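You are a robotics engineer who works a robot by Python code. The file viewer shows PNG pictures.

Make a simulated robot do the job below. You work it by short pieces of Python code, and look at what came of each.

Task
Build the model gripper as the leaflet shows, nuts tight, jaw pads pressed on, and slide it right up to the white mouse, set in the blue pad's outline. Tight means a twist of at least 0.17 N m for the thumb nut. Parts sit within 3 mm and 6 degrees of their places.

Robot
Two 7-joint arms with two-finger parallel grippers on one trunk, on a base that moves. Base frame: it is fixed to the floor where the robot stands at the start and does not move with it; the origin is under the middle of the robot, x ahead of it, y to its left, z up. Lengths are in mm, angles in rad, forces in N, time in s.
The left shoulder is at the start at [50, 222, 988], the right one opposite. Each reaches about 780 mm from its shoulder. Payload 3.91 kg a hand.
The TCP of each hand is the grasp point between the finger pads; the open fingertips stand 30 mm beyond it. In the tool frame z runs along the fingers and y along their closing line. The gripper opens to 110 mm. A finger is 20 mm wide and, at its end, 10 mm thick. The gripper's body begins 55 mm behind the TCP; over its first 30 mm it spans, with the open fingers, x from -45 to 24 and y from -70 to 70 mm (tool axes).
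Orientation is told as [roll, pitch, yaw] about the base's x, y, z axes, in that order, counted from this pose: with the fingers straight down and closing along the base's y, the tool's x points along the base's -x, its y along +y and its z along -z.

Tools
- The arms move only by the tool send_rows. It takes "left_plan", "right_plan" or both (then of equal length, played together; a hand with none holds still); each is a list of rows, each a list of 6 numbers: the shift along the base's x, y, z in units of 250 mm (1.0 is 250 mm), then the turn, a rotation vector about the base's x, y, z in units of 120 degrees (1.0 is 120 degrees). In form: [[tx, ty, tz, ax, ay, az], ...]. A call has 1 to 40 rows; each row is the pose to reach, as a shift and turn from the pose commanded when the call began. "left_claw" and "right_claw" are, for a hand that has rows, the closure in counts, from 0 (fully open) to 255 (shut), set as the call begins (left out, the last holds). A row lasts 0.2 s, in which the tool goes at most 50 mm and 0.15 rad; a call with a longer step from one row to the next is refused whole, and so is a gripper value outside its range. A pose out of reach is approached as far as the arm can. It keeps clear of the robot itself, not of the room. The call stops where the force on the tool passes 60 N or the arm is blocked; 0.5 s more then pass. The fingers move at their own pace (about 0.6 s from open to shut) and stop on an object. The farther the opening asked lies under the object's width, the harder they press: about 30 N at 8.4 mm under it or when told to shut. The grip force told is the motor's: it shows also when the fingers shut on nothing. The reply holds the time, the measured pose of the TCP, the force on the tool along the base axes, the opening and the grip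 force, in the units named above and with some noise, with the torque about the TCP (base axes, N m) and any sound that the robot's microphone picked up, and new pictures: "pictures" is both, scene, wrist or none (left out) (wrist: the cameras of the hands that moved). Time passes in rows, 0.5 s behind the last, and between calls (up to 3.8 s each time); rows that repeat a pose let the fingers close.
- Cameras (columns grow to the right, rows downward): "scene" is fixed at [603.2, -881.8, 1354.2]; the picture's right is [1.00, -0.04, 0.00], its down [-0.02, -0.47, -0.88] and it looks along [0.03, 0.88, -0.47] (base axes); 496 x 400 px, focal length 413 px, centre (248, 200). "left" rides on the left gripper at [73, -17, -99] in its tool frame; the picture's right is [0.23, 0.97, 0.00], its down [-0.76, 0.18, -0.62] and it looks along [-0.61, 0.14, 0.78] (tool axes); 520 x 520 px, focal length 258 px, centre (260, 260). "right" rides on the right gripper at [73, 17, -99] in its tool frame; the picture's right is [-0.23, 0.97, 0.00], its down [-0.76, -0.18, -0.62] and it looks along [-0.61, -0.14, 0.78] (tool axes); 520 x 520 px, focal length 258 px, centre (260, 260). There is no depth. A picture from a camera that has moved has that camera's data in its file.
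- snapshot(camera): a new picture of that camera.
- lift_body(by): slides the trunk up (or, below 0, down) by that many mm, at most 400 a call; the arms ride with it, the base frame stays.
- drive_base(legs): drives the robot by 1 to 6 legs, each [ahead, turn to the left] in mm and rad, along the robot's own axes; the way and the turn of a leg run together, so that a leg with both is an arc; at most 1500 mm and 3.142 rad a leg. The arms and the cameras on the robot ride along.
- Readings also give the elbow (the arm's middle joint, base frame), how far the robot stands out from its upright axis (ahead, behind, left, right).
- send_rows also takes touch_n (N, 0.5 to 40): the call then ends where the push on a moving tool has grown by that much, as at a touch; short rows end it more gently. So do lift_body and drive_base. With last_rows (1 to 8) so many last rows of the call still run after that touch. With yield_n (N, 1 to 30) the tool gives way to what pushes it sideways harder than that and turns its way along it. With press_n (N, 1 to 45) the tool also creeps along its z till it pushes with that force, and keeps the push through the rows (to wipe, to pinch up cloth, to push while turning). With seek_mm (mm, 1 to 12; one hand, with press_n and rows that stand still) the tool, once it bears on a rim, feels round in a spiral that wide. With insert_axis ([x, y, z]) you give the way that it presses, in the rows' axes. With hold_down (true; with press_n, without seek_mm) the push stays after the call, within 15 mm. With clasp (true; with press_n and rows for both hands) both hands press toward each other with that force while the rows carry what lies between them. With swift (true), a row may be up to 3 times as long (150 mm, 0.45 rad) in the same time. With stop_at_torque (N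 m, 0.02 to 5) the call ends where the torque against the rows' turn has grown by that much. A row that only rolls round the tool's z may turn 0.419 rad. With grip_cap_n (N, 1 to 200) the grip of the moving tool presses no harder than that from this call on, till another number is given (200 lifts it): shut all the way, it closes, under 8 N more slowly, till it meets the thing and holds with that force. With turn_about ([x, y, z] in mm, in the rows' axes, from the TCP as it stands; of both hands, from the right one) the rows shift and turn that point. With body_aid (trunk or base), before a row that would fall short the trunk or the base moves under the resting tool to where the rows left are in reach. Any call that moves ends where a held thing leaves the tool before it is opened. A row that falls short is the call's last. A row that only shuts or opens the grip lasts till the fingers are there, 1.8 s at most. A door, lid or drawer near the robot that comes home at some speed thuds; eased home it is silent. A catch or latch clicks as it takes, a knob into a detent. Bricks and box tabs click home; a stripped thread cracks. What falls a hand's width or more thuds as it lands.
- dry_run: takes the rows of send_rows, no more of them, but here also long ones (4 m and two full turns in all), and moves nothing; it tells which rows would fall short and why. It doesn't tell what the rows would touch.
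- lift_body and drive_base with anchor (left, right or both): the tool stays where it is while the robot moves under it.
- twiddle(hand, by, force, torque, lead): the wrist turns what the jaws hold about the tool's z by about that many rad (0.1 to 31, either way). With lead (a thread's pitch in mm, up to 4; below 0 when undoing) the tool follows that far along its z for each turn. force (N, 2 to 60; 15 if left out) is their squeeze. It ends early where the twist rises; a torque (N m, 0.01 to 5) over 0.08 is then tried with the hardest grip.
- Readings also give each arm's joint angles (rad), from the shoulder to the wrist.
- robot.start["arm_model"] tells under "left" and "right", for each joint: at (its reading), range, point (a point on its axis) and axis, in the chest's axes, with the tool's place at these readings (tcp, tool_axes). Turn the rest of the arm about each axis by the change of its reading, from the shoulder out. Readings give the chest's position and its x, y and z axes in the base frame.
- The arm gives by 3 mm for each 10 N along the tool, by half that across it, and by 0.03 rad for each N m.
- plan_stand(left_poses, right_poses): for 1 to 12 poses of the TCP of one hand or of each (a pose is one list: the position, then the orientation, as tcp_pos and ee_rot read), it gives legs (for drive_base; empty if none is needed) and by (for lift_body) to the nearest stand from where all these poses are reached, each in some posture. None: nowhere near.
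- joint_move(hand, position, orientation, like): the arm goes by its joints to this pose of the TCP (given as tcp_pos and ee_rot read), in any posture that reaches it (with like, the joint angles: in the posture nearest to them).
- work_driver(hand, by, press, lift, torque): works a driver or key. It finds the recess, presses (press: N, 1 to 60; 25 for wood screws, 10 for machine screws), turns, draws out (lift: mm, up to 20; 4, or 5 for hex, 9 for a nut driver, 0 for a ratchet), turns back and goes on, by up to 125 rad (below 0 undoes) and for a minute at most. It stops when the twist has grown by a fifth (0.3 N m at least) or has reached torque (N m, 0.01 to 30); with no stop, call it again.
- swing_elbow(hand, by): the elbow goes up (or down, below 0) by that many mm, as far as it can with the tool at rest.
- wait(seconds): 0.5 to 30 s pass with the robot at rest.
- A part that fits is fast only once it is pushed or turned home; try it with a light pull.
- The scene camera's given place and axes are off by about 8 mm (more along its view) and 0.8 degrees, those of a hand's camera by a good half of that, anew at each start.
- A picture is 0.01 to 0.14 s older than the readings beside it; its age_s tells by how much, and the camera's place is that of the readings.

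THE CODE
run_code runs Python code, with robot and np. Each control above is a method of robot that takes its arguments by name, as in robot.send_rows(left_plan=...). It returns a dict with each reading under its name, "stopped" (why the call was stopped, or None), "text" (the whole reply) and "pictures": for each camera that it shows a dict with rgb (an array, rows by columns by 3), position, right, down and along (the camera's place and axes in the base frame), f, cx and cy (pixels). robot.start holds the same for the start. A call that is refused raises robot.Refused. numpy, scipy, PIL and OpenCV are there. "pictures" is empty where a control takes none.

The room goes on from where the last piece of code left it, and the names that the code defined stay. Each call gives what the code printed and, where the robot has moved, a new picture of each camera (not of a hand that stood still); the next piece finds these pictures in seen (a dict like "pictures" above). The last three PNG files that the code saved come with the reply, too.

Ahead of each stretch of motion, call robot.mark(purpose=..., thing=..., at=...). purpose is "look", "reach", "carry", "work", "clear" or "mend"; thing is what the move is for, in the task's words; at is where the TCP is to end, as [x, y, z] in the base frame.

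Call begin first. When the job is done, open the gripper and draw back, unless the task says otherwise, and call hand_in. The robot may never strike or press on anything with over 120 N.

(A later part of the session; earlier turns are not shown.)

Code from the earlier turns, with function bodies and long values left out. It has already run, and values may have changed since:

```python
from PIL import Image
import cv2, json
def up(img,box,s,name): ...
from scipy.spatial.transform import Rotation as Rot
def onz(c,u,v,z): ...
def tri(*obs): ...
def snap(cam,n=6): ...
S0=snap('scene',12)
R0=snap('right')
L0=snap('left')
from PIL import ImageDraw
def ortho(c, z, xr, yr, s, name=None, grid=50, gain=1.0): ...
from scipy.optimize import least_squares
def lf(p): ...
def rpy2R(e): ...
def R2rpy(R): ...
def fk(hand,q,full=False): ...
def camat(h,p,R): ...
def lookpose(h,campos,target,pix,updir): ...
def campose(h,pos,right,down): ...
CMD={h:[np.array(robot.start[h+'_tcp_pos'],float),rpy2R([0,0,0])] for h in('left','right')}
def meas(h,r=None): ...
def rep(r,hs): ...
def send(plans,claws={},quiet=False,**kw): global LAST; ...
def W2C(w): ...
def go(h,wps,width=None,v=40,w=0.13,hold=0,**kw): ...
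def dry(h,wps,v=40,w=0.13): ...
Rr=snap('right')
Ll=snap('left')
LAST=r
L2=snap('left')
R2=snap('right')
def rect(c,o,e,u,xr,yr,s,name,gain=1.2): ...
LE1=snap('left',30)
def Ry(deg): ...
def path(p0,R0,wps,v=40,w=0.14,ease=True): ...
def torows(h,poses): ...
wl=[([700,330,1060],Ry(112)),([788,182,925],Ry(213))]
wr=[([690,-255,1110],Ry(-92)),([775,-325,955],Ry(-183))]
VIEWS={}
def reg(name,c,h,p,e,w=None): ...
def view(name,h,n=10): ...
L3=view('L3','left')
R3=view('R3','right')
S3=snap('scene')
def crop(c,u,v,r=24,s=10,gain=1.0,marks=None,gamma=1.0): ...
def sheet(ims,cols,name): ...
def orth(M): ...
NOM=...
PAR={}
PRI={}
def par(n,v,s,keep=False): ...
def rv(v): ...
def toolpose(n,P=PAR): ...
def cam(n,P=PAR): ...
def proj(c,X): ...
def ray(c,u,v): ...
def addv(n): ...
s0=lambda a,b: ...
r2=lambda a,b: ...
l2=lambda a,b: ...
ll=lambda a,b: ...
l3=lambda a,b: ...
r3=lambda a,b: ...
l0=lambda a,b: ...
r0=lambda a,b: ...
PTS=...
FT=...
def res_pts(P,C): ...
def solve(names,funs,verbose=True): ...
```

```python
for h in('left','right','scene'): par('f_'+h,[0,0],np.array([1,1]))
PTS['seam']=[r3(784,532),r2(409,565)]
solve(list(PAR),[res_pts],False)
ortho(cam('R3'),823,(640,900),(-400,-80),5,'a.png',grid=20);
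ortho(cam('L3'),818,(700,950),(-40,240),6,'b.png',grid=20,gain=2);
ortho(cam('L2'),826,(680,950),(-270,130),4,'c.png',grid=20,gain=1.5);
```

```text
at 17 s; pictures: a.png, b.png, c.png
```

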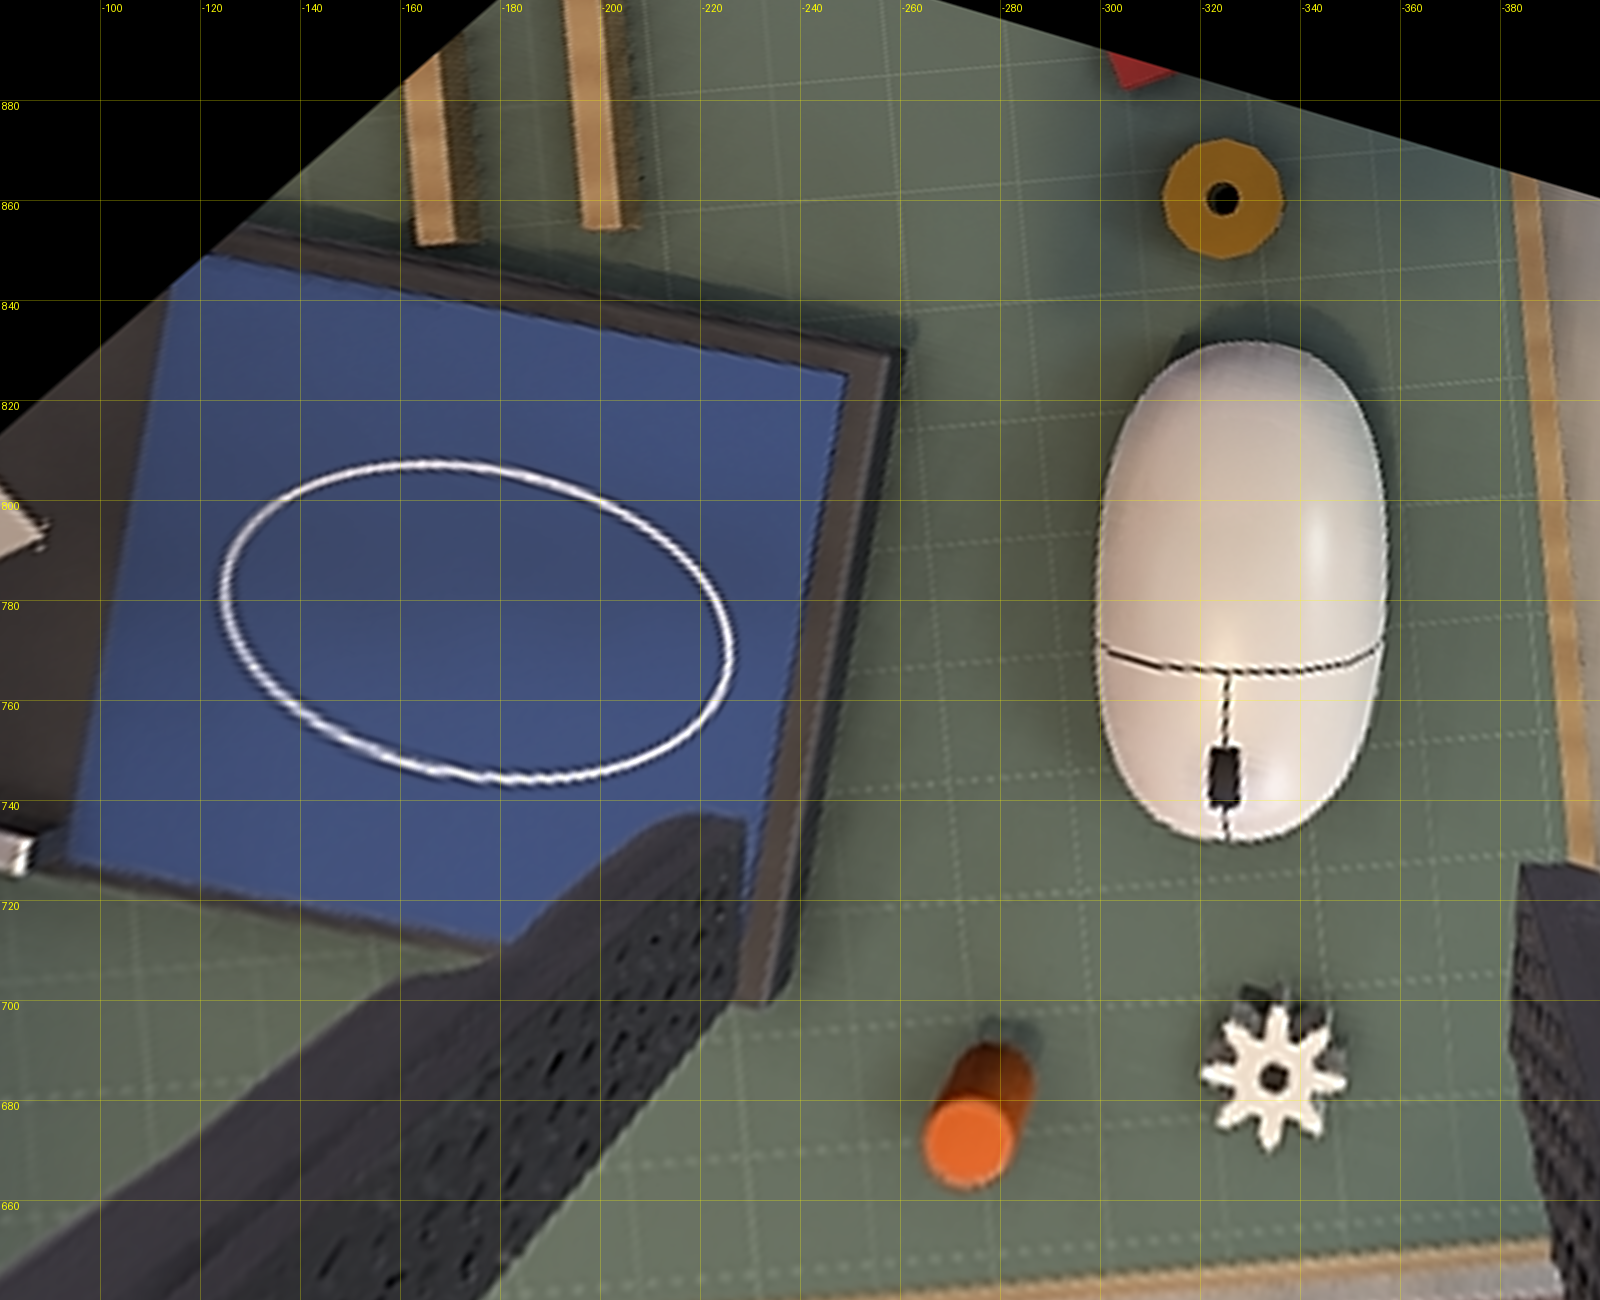

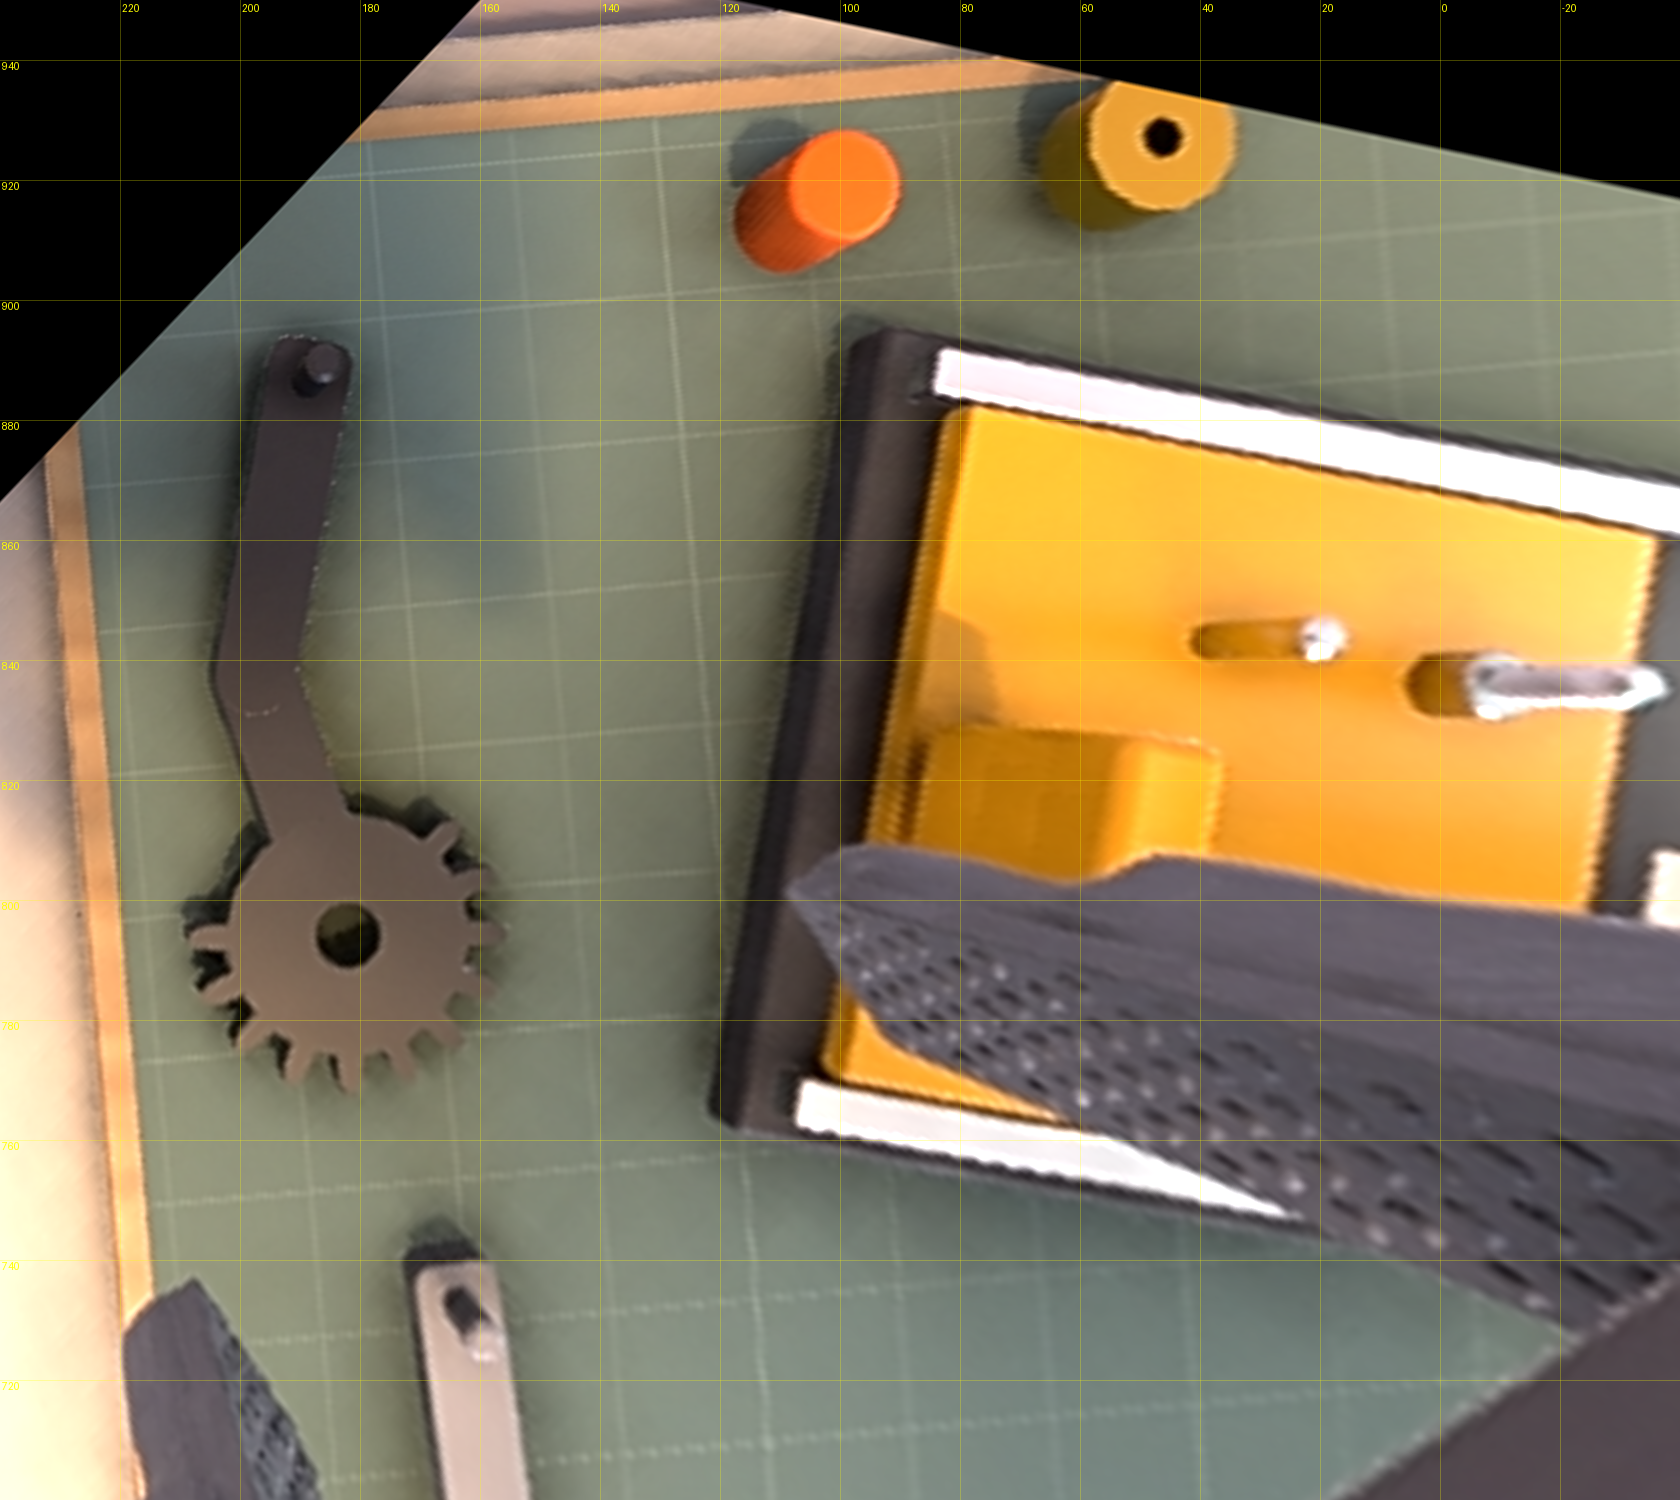

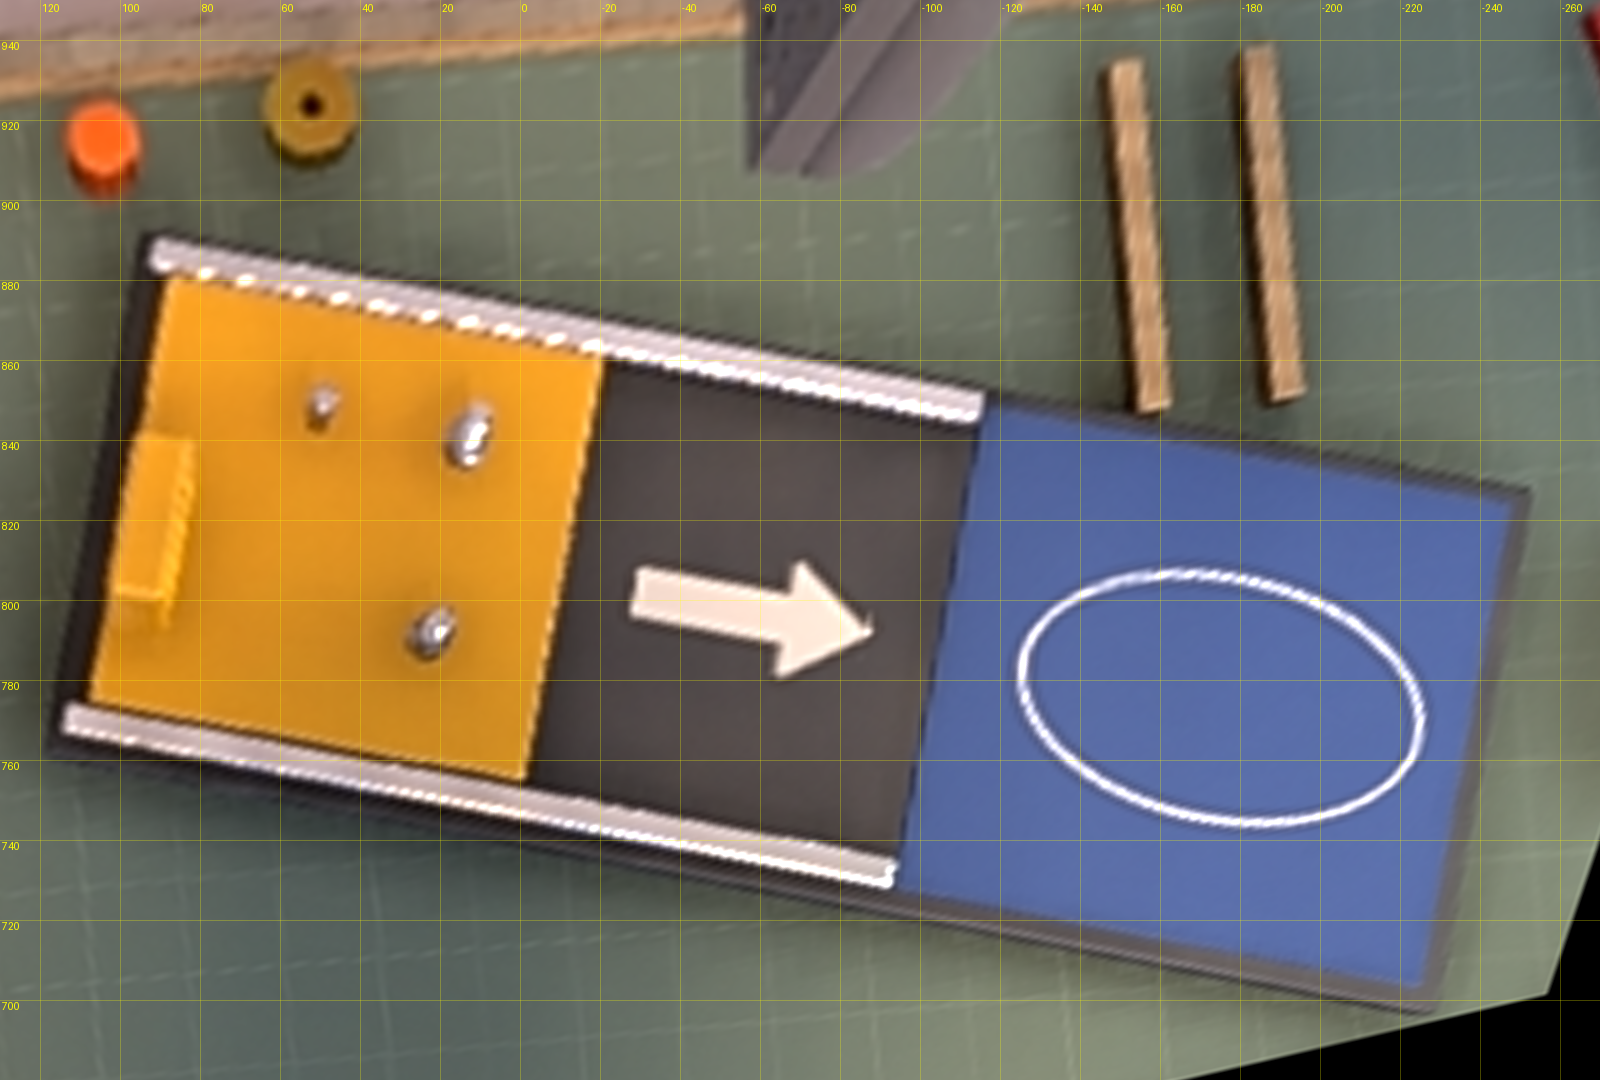

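```python
from scipy.ndimage import map_coordinates,gaussian_filter1d
def gmask(n):
    c=VIEWS[n]
    if 'mask' in c: return c['mask']
    H,W=c['rgb'].shape[:2];m=np.ones((H,W),np.uint8)
    if c['hand']!='scene':
        C=cam(n);tp,R=toolpose(n);w=c['w']/2
        for sd in(-1,1):
            for (x,y1,z0,z1) in((10.5,9,2,30.3),(12,19,-45,4)):
                B=np.array([[a,sd*(w+b),z] for a in(-x,x) for b in(0,y1) for z in(z0,z1)])
                cv2.fillConvexPoly(m,cv2.convexHull(proj(C,tp+B@R.T).astype(np.int32)),0)
        poly=[(0,262),(70,268),(520,345),(520,520),(0,520)] if c['hand']=='left' else [(0,355),(440,288),(520,280),(520,520),(0,520)]
        cv2.fillPoly(m,[np.array(poly,np.int32)],0);m=cv2.erode(m,np.ones((5,5),np.uint8))
    m[:4]=0;m[-4:]=0;m[:,:4]=0;m[:,-4:]=0
    c['mask']=m;return m
def F2(o,pts,z):
    a=np.radians(o[2]);pts=np.asarray(pts,float)
    return np.stack([o[0]+pts[:,0]*np.cos(a)-pts[:,1]*np.sin(a),o[1]+pts[:,0]*np.sin(a)+pts[:,1]*np.cos(a),np.full(len(pts),z)],1)
def seg(a,b,n):
    a=np.array(a,float);b=np.array(b,float);t=(np.arange(n)+.5)/n;p=a+t[:,None]*(b-a);return p,p+0.05*(b-a)/np.linalg.norm(b-a)
def arc(c,ra,rb,n,a0=0,a1=360):
    t=np.radians(a0+(np.arange(n)+.5)/n*(a1-a0));g=lambda t:np.stack([c[0]+ra*np.cos(t),c[1]+rb*np.sin(t)],1);return g(t),g(t+0.002)
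def cat(L): return np.concatenate([a for a,b in L]),np.concatenate([b for a,b in L])
def lift(o,pp,z): return F2(o,pp[0],z),F2(o,pp[1],z)
FEAT={};EOBS={}
def feat(name,fun,kind,views,thr=4,sig=0.35): FEAT[name]=dict(fun=fun,kind=kind,views=list(views),thr=thr,sig=sig)
def detect(name,n,rng=2.0):
    F=FEAT[name];C=cam(n);A,B=F['fun'](PAR);a=proj(C,A);t=proj(C,B)-a;t/=np.linalg.norm(t,axis=1)[:,None];nn=np.stack([-t[:,1],t[:,0]],1)
    m=gmask(n);H,W=m.shape;ok=(a[:,0]>0)&(a[:,0]<W-1)&(a[:,1]>0)&(a[:,1]<H-1)&((A-C['position'])@C['along']>20)
    ok[ok]=m[a[ok,1].astype(int),a[ok,0].astype(int)]>0
    if 'sel' in F: ok&=F['sel'](A,B,C)
    idx=np.where(ok)[0]
    if len(idx)==0: EOBS.pop((name,n),None);return
    ds=0.1;s=np.arange(-rng-3,rng+3.001,ds);Q=a[idx,None,:]+s[None,:,None]*nn[idx,None,:]
    pr=np.stack([map_coordinates(C['rgb'][...,k],[Q[...,1]-.5,Q[...,0]-.5],order=3,mode='nearest') for k in range(3)],-1)
    good=np.ones(len(idx),bool)
    if F['kind'] in('ridge','grid'):
        g=-gaussian_filter1d(pr.mean(-1)-pr.mean((1,2))[:,None],0.8/ds,axis=1,order=2)/ds**2
        if F['kind']=='grid': good=((pr[...,1]>pr[...,0]*1.0)&(pr[...,1]>pr[...,2]*0.97)).all(1)&(np.ptp(pr.mean(-1),axis=1)<40)
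    elif callable(F['kind']): g=gaussian_filter1d(F['kind'](pr),0.6/ds,axis=1,order=1)/ds
    else: g=np.linalg.norm(gaussian_filter1d(pr,0.6/ds,axis=1,order=1),axis=-1)/ds
    inn=np.abs(s)<=rng;gi=g[:,inn];j=gi.argmax(1);v=gi.max(1);good&=(v>F['thr'])&(j>0)&(j<inn.sum()-1)
    if good.sum()<3: EOBS.pop((name,n),None);return
    idx=idx[good];EOBS[(name,n)]=(idx,a[idx]+s[inn][j[good],None]*nn[idx],nn[idx])
def res_edges(keys):
    def f(P,C):
        r=[];cc={}
        for k in keys:
            if k not in EOBS: continue
            name,n=k;idx,q,nn=EOBS[k]
            if name not in cc: cc[name]=FEAT[name]['fun'](P)[0]
            r.append(((proj(C(n),cc[name][idx])-q)*nn).sum(1)/FEAT[name]['sig'])
        return np.concatenate(r) if r else np.zeros(0)
    return f
def keysof(feats=None,views=None): return [(f,n) for f in (feats or FEAT) for n in FEAT[f]['views'] if views is None or n in views]
def refine(names,feats=None,views=None,rngs=(2.5,1.5),extra=[],verbose=True):
    K=keysof(feats,views)
    for i,rg in enumerate(rngs):
        for k in K: detect(*k,rg)
        solve(names,[res_edges(K)]+extra,verbose and i==len(rngs)-1)
def overlay(n,box,s,name,gain=1.3,feats=None):
    x0,y0,x1,y1=box;I=Image.fromarray(np.clip(VIEWS[n]['rgb']*gain,0,255).astype(np.uint8)).crop(box).resize((int((x1-x0)*s),int((y1-y0)*s)),Image.BICUBIC);D=ImageDraw.Draw(I)
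    for f in (feats or [f for f in FEAT if (f,n) in EOBS]):
        a=proj(cam(n),FEAT[f]['fun'](PAR)[0])
        if not feats: a=a[EOBS[(f,n)][0]]
        for u,v in a:
            if abs(u)<1e4 and abs(v)<1e4: D.rectangle([((u-x0)*s-1,(v-y0)*s-1),((u-x0)*s,(v-y0)*s)],fill=(0,255,0))
    if name: I.save(name)
    return I
# mat grid
g0=onz(cam('L3'),*proj(cam('L3'),[950-295/6,240-670/6,818]),810);print(g0)
par('mat',[g0[0],g0[1],5.06,810,25],np.array([5,5,1,5,.5]))
def matf(P):
    m=P['mat'];L=[]
    for i in range(-12,2): L.append(seg((i*m[4],-19*m[4]),(i*m[4],3*m[4]),44))
    for j in range(-19,4): L.append(seg((-12*m[4],j*m[4]),(m[4],j*m[4]),26))
    return lift(m,cat(L),m[3])
feat('mat',matf,'grid',['L3'],thr=0.8,sig=0.6)
refine(['mat'],['mat']);FEAT['mat']['views']=['L3','L2','R3'];refine(['mat'],['mat'])
par('board',[775.8,-175.5,-100.6],np.array([5,5,2]));par('ell',[51,31,823],5);par('blue',[-70,62,62,823],5)
feat('ell',lambda P:lift(P['board'],arc((0,0),P['ell'][0],P['ell'][1],60),P['ell'][2]),'ridge',['L2','R2','R3','S0'],thr=8)
def rectf(x0,x1,y0,y1,n=15,m=4): return cat([seg((x0+m,y0),(x1-m,y0),n),seg((x1,y0+m),(x1,y1-m),n),seg((x1-m,y1),(x0+m,y1),n),seg((x0,y1-m),(x0,y0+m),n)])
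feat('blue',lambda P:lift(P['board'],rectf(P['blue'][0],P['blue'][1],-P['blue'][2],P['blue'][2]),P['blue'][3]),lambda p:-(p[...,2]-p[...,0]),['L2','R2','R3','S0'],thr=5,sig=.5)
for k,rr,vs in(('nut2',11.8,['R2','R3','S0']),('nut1',11.8,['L2','L3']),('pad1',9,['L2','L3']),('pad2',9,['R2','R3','S0'])):
    par('r_'+k[:3],[rr],1);feat(k,(lambda k:lambda P:lift((0,0,0),arc(P['p_'+k],P['r_'+k[:3]][0],P['r_'+k[:3]][0],24),P['p_'+k][2]))(k),lambda p:-p[...,0],vs,thr=4,sig=.5)
par('r_nh',[3.2],1)
for k,vs in(('nut2',['R3']),('nut1',['L3','L2'])): feat(k+'h',(lambda k:lambda P:lift((0,0,0),arc(P['p_'+k],P['r_nh'][0],P['r_nh'][0],12),P['p_'+k][2]))(k),lambda p:p[...,0],vs,thr=4,sig=.5)
refine(['board','ell','blue'],['ell','blue'])
import time;t=time.time();refine(list(PAR),extra=[res_pts],rngs=(1.5,));print(time.time()-t)
overlay('R3',(0,0,520,350),3,'a.png',1);overlay('L3',(0,0,520,350),3,'b.png',1.5);overlay('L2',(0,0,400,250),4,'c.png',1.5)
```

```text
[903.365 124.166 810.   ]
rms 0.3472382867856496 186
mat [903.73 124.31   4.89 809.8   24.98] +- [0.96 1.56 0.03 3.01 0.36]
rms 0.5468649540672016 816
mat [903.78 124.77   5.02 810.22  24.95] +- [0.05 0.05 0.01 0.06 0.  ]
rms 0.5712721904979946 476
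board [ 776.07 -176.28 -100.67] +- [0.04 0.06 0.07]
ell [ 50.68  30.37 824.07] +- [0.07 0.06 0.08]
blue [-72.33  63.09  62.06 823.58] +- [0.14 0.12 0.07 0.11]
rms 0.4236735464357708 1853
m_left [-3.54 -0.05  3.94  4.81  0.47 -1.48] +- [0.31 0.2  0.54 1.29 1.14 1.08]
f_left [ 0.25 -0.21] +- [0.86 0.61]
m_right [ 0.57  2.18  5.7   3.91 -2.17  3.36] +- [0.32 0.22 0.54 1.25 1.24 1.12]
f_right [-0.32 -0.08] +- [0.85 0.75]
m_scene [ 1.54  0.61 -7.4  -7.13  7.87  4.53] +- [2.04 1.76 1.73 1.74 2.02 2.42]
f_scene [-0.03 -0.02] +- [0.99 1.  ]
v_L0 [ 0.2  -0.1   0.05 -0.09 -0.24 -0.41] +- [0.53 0.5  0.56 1.38 1.33 1.41]
v_Ll [ 0.2  -0.2  -0.12 -0.24 -0.09  0.51] +- [0.52 0.52 0.54 1.16 1.21 1.15]
v_L2 [-0.39  0.07  0.6   0.49  0.79  0.13] +- [0.46 0.41 0.42 1.05 1.18 0.95]
v_LE1 [0. 0. 0. 0. 0. 0.] +- [0.6 0.6 0.6 1.5 1.5 1.5]
v_R0 [-0.01  0.    0.21 -0.42 -0.53  0.69] +- [0.54 0.54 0.55 1.27 1.26 1.23]
v_Rr [0. 0. 0. 0. 0. 0.] +- [0.6 0.6 0.6 1.5 1.5 1.5]
v_R2 [-0.36  0.26 -0.17  0.39  1.24 -0.24] +- [0.51 0.5  0.49 1.14 1.2  1.08]
v_L3 [ 0.18 -0.14 -0.47 -0.11  0.03 -0.02] +- [0.46 0.42 0.39 1.17 1.21 0.98]
v_R3 [ 0.17  0.13 -0.13  0.2   0.83 -0.56] +- [0.48 0.45 0.4  1.17 1.24 1.04]
p_wheel [ 753.37 -326.64  842.58] +- [0.58 0.54 0.94]
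p_nut2 [ 860.01 -324.35  824.62] +- [0.49 0.48 0.82]
p_nut1 [924.99  52.07 824.34] +- [0.47 0.48 0.75]
p_ghole [640.84 173.03 818.28] +- [0.53 0.58 1.16]
p_bhole [794.65 182.17 818.18] +- [0.51 0.49 1.  ]
p_arrow [792.51 -90.41 824.5 ] +- [0.47 0.51 0.78]
p_slideFN [755.12  -0.51 827.34] +- [0.58 0.54 1.17]
p_slideBF [880.75  89.04 829.11] +- [0.56 0.89 1.34]
p_pinion [ 680.9  -334.33  818.2 ] +- [0.59 0.55 0.87]
p_pad2 [ 673.69 -274.42  825.82] +- [0.44 0.43 0.72]
p_pad1 [916.82 104.26 825.3 ] +- [0.49 0.49 0.79]
p_blueFF [ 824.94 -249.44  823.96] +- [0.5  0.52 0.88]
p_seam [ 774.45 -328.35  847.94] +- [0.64 0.56 1.33]
p_matNL [585.26 205.48 809.91] +- [0.9  0.86 1.56]
p_matNR [ 638.73 -408.    808.17] +- [0.83 0.77 1.09]
p_gpin [733.15 163.23 828.71] +- [0.5  0.49 0.86]
p_postF [836.27  15.79 855.65] +- [0.48 0.82 0.91]
p_postP [843.01  50.05 847.3 ] +- [0.49 0.78 1.03]
fing [ 9.63 -9.47 29.76] +- [0.2  0.2  0.48]
mat [904.02 124.62   4.96 810.49  24.95] +- [0.45 0.42 0.06 0.68 0.03]
board [ 775.93 -176.48 -100.65] +- [0.38 0.37 0.1 ]
ell [ 50.57  30.33 824.51] +- [0.09 0.06 0.67]
blue [-72.19  63.01  62.   824.04] +- [0.16 0.14 0.1  0.68]
r_nut [11.78] +- [0.06]
r_pad [8.77] +- [0.07]
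r_nh [3.1] +- [0.07]
3.0218982696533203
at 17 s; pictures: a.png, b.png, c.png
```

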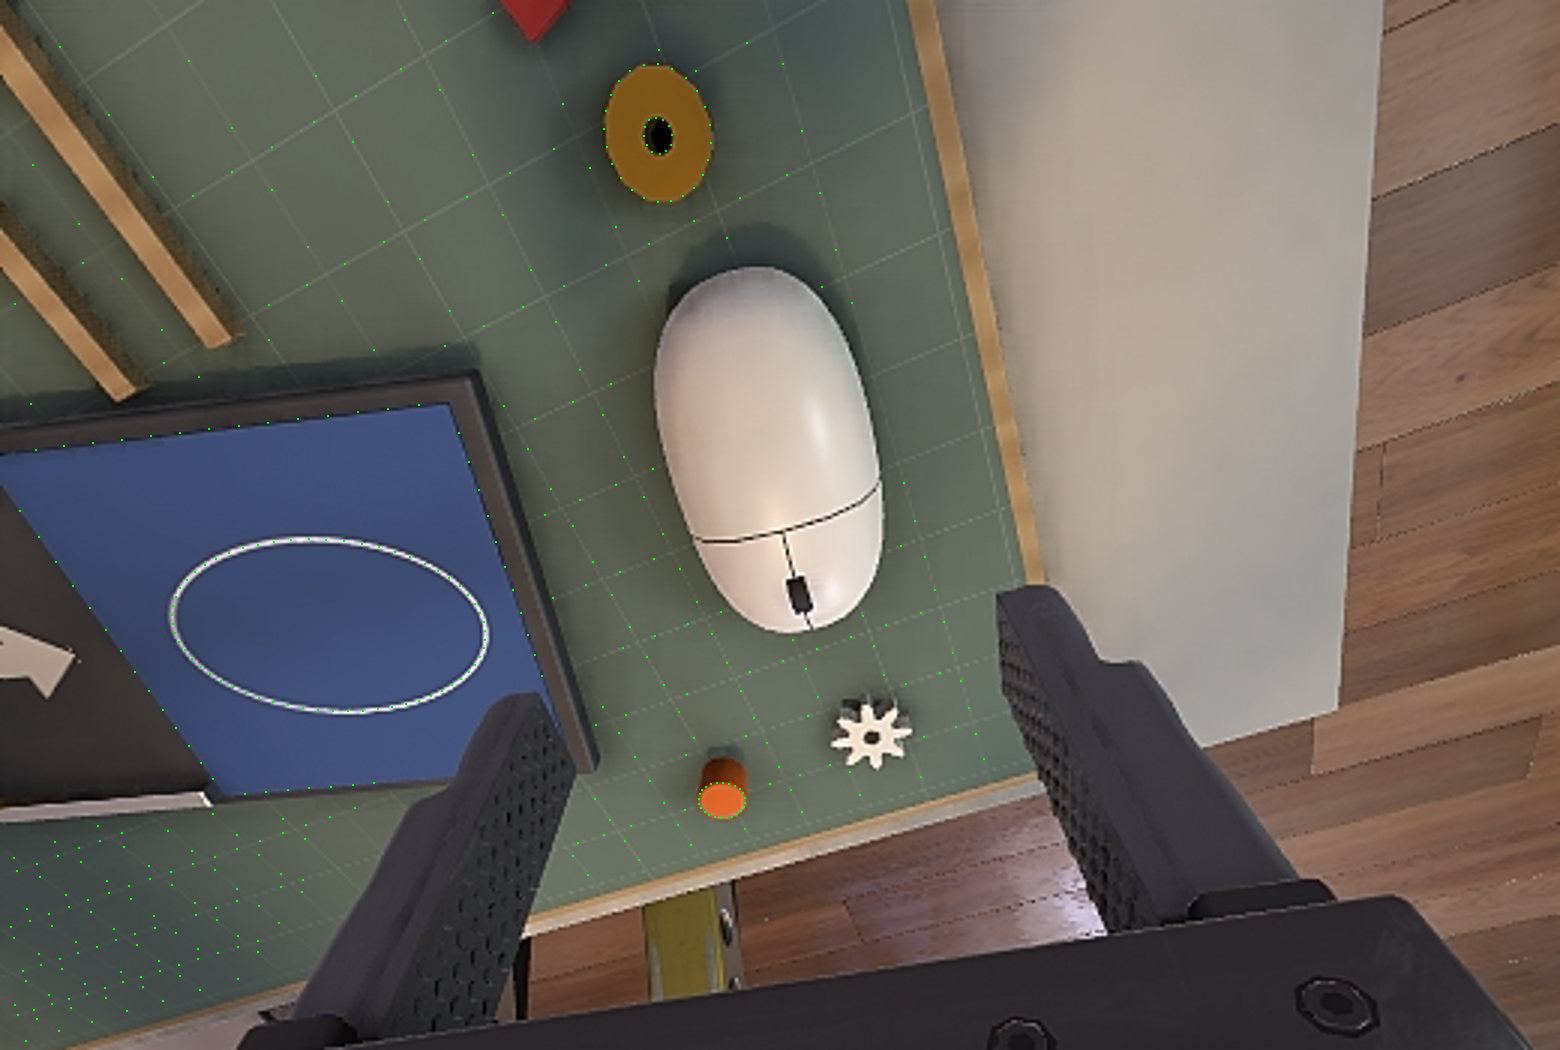

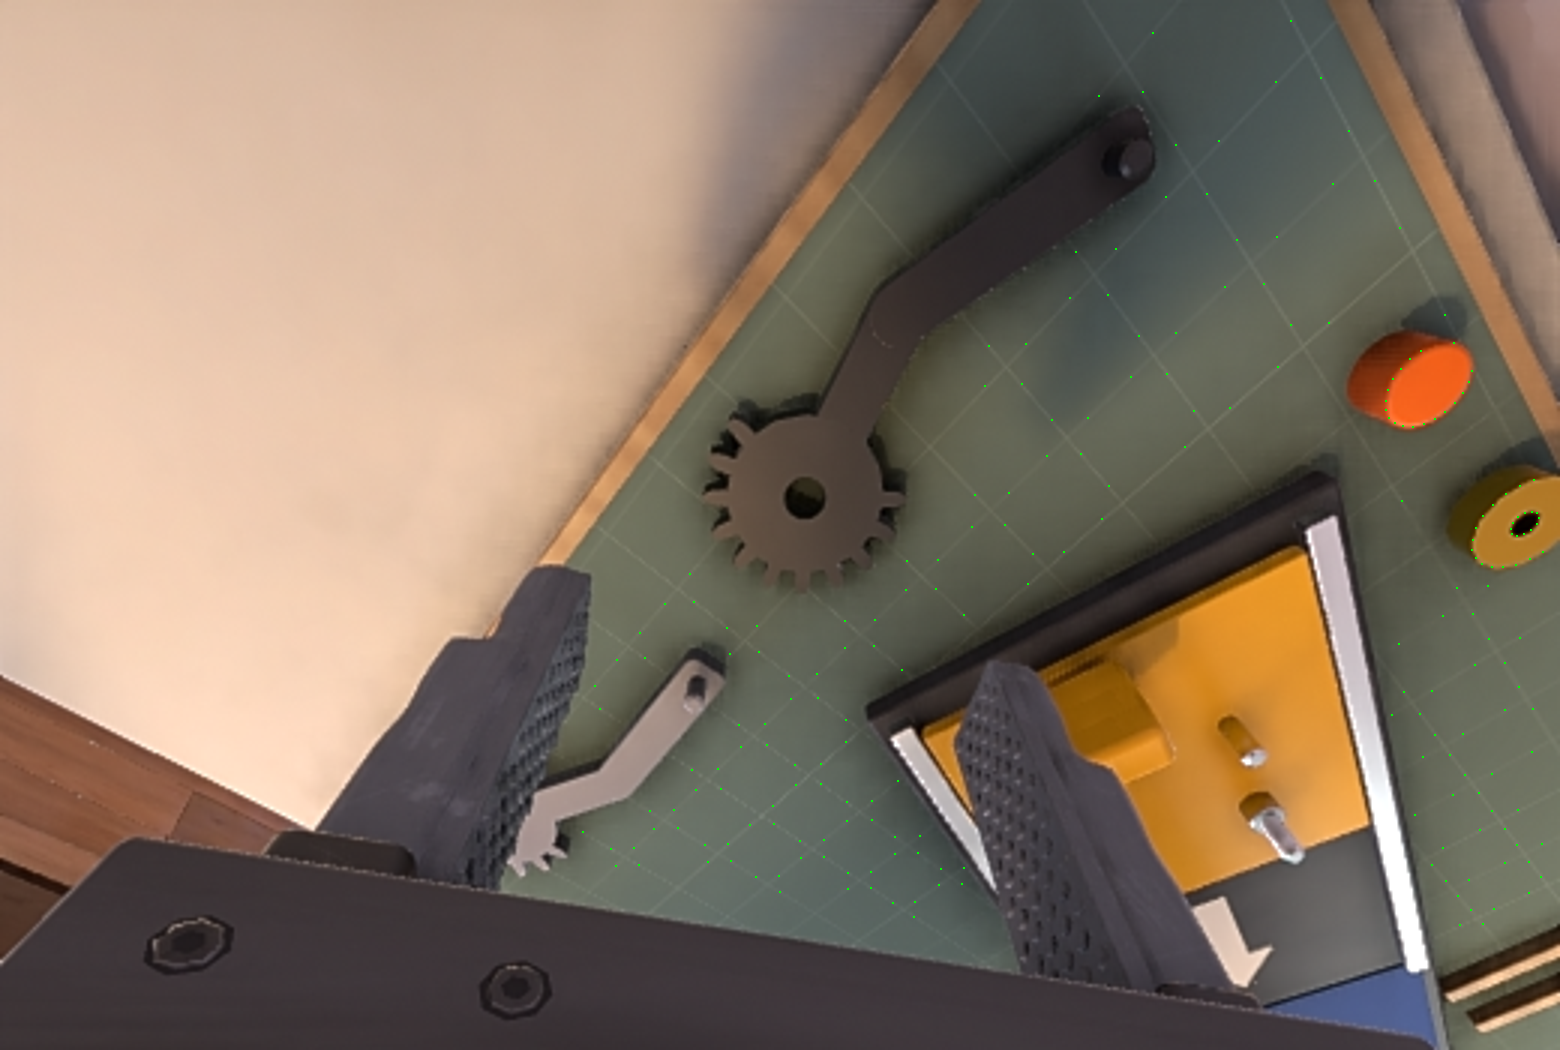

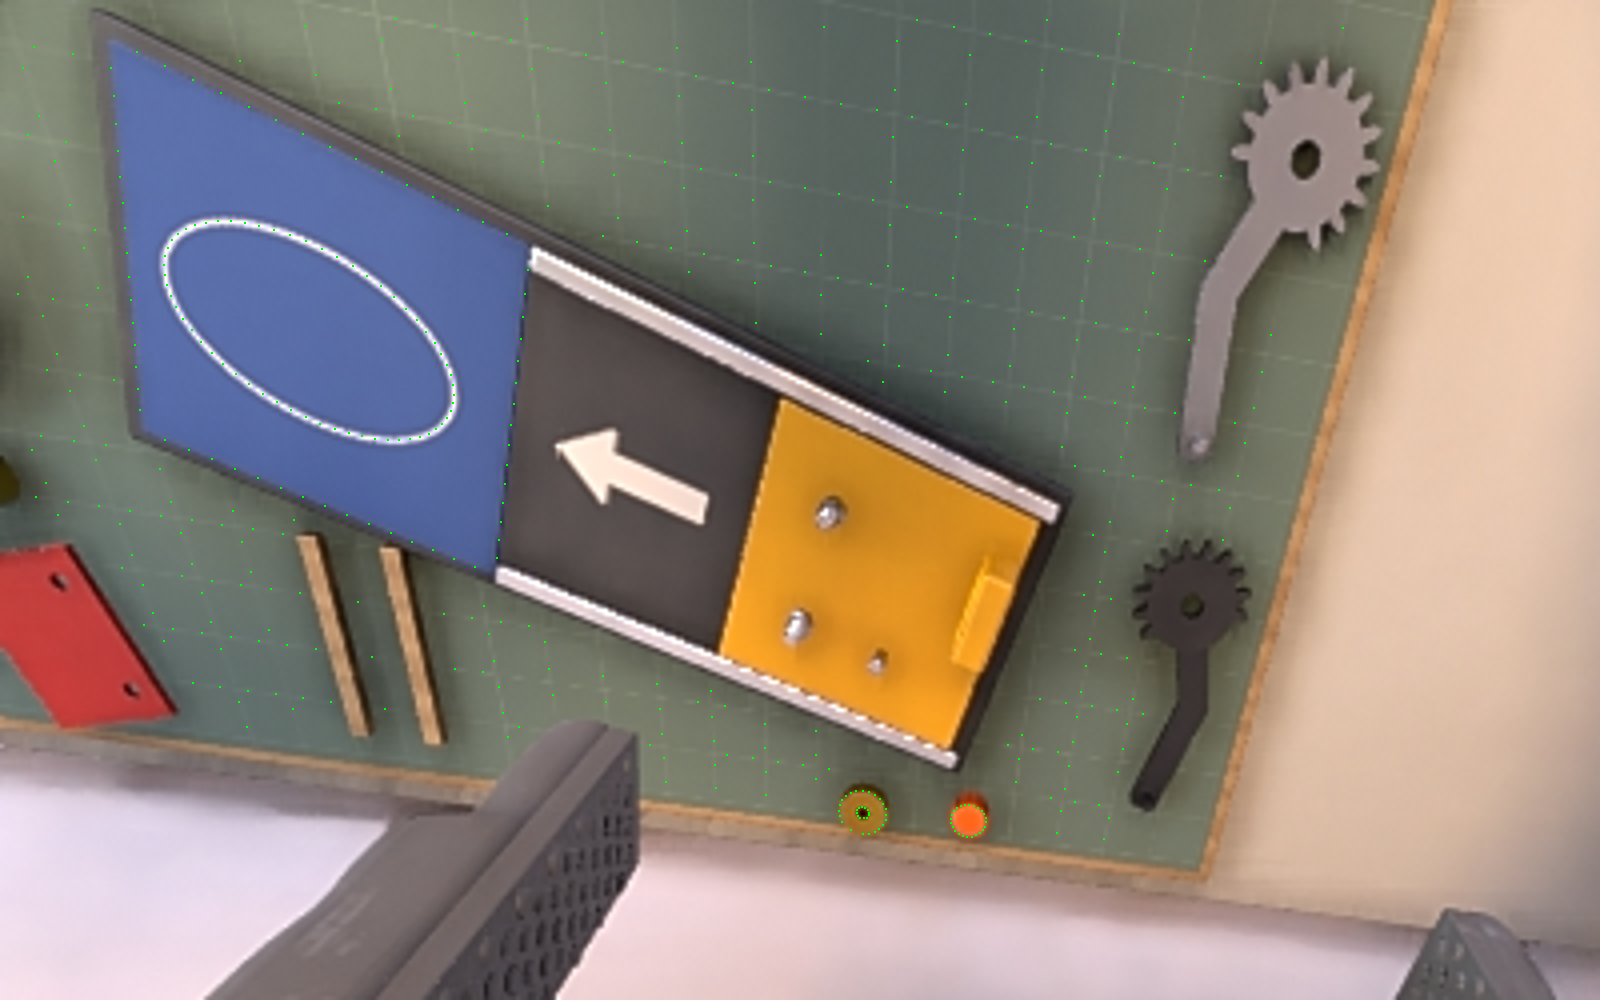

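```python
PRI['mat'][0][4]=25;PRI['mat'][1][4]=0.01
refine(list(PAR),extra=[res_pts],rngs=(1.5,),verbose=False)
th,ph=np.meshgrid(np.linspace(0,2*np.pi,120),np.linspace(-np.pi/2,np.pi/2,61))
sp=lambda x,e:np.sign(x)*np.abs(x)**e
def mousepts(s):
    a,b,cu,cl,e1,e2=s
    x=a*sp(np.cos(ph),e2)*sp(np.cos(th),e1);y=b*sp(np.cos(ph),e2)*sp(np.sin(th),e1);z=np.where(ph>0,cu,cl*1.15)*sp(np.sin(ph),e2)+cl
    return np.stack([x,y,np.maximum(z,0)],-1).reshape(-1,3)
DIRS=np.stack([np.cos(np.arange(36)*np.pi/18),np.sin(np.arange(36)*np.pi/18)],1)
def silh(n,X,thr):
    c=cam(n);u,v=proj(c,X);a=cv2.resize(c['rgb'].astype(np.float32),None,fx=4,fy=4,interpolation=cv2.INTER_LINEAR)
    m=(a.min(-1)>thr).astype(np.uint8);m=cv2.morphologyEx(m,cv2.MORPH_CLOSE,np.ones((9,9),np.uint8));m=cv2.morphologyEx(m,cv2.MORPH_OPEN,np.ones((9,9),np.uint8))
    _,lab=cv2.connectedComponents(m);ys,xs=np.where(lab==lab[int(v*4),int(u*4)]);return ((np.stack([xs,ys],1)+.5)/4@DIRS.T).max(0)+0.1
SIL={n:silh(n,[790,-328,835],t) for n,t in(('R3',112),('R2',128),('Ll',105),('S0',98))}
def f(x):
    P=mousepts(x[3:])@Rot.from_euler('z',x[2],degrees=True).as_matrix().T+[x[0],x[1],PAR['mat'][3]]
    return np.concatenate([(proj(cam(n),P)@DIRS.T).max(0)-s for n,s in SIL.items()])
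o=least_squares(f,[785,-328,-3,47,28,20,14,.85,.85],loss='soft_l1',f_scale=0.4);print(o.x);print(o.fun.reshape(4,-1).round(1));MS=o.x
print(PAR['mat'],PAR['board'],PAR['ell'],PAR['blue'])
```

```text
code21:5: RuntimeWarning: divide by zero encountered in power
  sp=lambda x,e:np.sign(x)*np.abs(x)**e
code21:5: RuntimeWarning: invalid value encountered in multiply
  sp=lambda x,e:np.sign(x)*np.abs(x)**e
[ 781.78  -328.874   -2.302   49.266   28.823   31.863    6.905    0.797    0.836]
[[-0.1 -0.1  0.1  0.5  0.6  0.5  0.4  0.3  0.2  0.2 -0.1 -0.2 -0.  -0.2 -0.3 -0.4 -0.5 -0.8 -1.1 -1.  -0.7 -0.6  0.2  1.7  0.7 -0.2 -0.1  0.1 -0.
  -0.1  0.2  0.2  0.1  0.1  0.2 -0.3]
 [ 2.6  1.4  0.6  0.2  0.2  0.2  0.2  0.1  0.1  0.2  0.1  0.2  0.1  0.2  0.1 -0.1 -0.1 -0.   0.2 -0.1 -0.1  0.1  0.  -0.1 -0.1 -0.2 -0.1  0.  -0.1
  -0.1 -0.1  0.2  0.7  1.7  2.7  3.7]
 [ 4.8  3.5  2.3  1.3  0.5 -0.1 -0.3 -0.2 -0.4 -0.3 -0.2 -0.2 -0.2 -0.2 -0.2 -0.1 -0.2 -0.1  0.2 -0.1 -0.   0.  -0.1 -0.1  0.1 -0.1 -0.1 -0.1 -0.4
  -0.2 -0.1 -0.1  0.3  1.2  3.1  5.4]
 [ 0.2  0.  -0.3 -0.4 -0.3 -0.2 -0.2 -0.2  0.   0.3 -0.3 -0.6 -0.4 -0.5 -0.4 -0.3 -0.3 -0.2  0.1 -0.1 -0.1  0.   0.  -0.   0.1  0.1  0.2  0.4  0.2
   0.   0.1 -0.  -0.3 -0.3 -0.3 -0.1]]
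[904.415 124.908   4.954 809.994  24.993] [ 776.024 -176.729 -100.664] [ 50.658  30.383 824.019] [-72.301  63.128  62.114 823.559]
at 17 s; pictures: none, as the robot has not moved
```

```python
def grip(h,width,n=2,**kw):
    return send({h:[tuple(CMD[h])]*n},{h:W2C(width)},**kw)
robot.mark(purpose='reach',thing='white mouse',at=[782.5,-328.7,843.5])
go('right',[([782.5,-328.7,905],Ry(-182.7)),([782.5,-328.7,843.5],None)],v=[30,22])
R4=view('R4','right')
grip('right',51,3)
R5=view('R5','right')
up(R5['rgb'],(0,0,520,350),3,'a.png')
```

```text
t 18.9 stopped: None {"right joints allow a turn about the tool's z of": [2.618, -3.491], 'stops so far': 1}
  right [782.7, -329.1, 841.6] [-0.001, 0.004, 3.096] F [-0.4, -0.4, -0.1] T [-0.01, -0.01, 0.03] w 84.0 g 0.1 
   q [-1.094, 2.452, 0.464, 1.51, -1.03, 0.871, 0.454] elb [567.3, -405.3, 1208.3] chest [298.2, -0.5, 1118.8] cmd [ 782.5 -328.7  843.5]
R4 cam in tool [  72.26    17.042 -100.929] fk [ 781.52  -329.635  844.086]
t 20.1 stopped: None {'left_mean force': [0.16, 0.25, 0.11], 'right_mean force': [0.09, 0.16, 0.14], "right joints allow a turn about the tool's z of": [2.618, -3.491], 'stops so far': 1}
  right [780.9, -329.3, 842.8] [-0.003, 0.004, 3.096] F [-0.1, -0.2, 0.1] T [0.02, -0.01, -0.03] w 56.5 g 17.7 
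   q [-1.091, 2.45, 0.463, 1.515, -1.031, 0.869, 0.457] elb [564.1, -406.2, 1210.0] chest [298.2, -0.5, 1118.8] cmd [ 782.5 -328.7  843.5]
R5 cam in tool [ 74.249  16.756 -98.755] fk [ 780.833 -329.212  844.454]
at 20 s; pictures: scene, right, a.png
```

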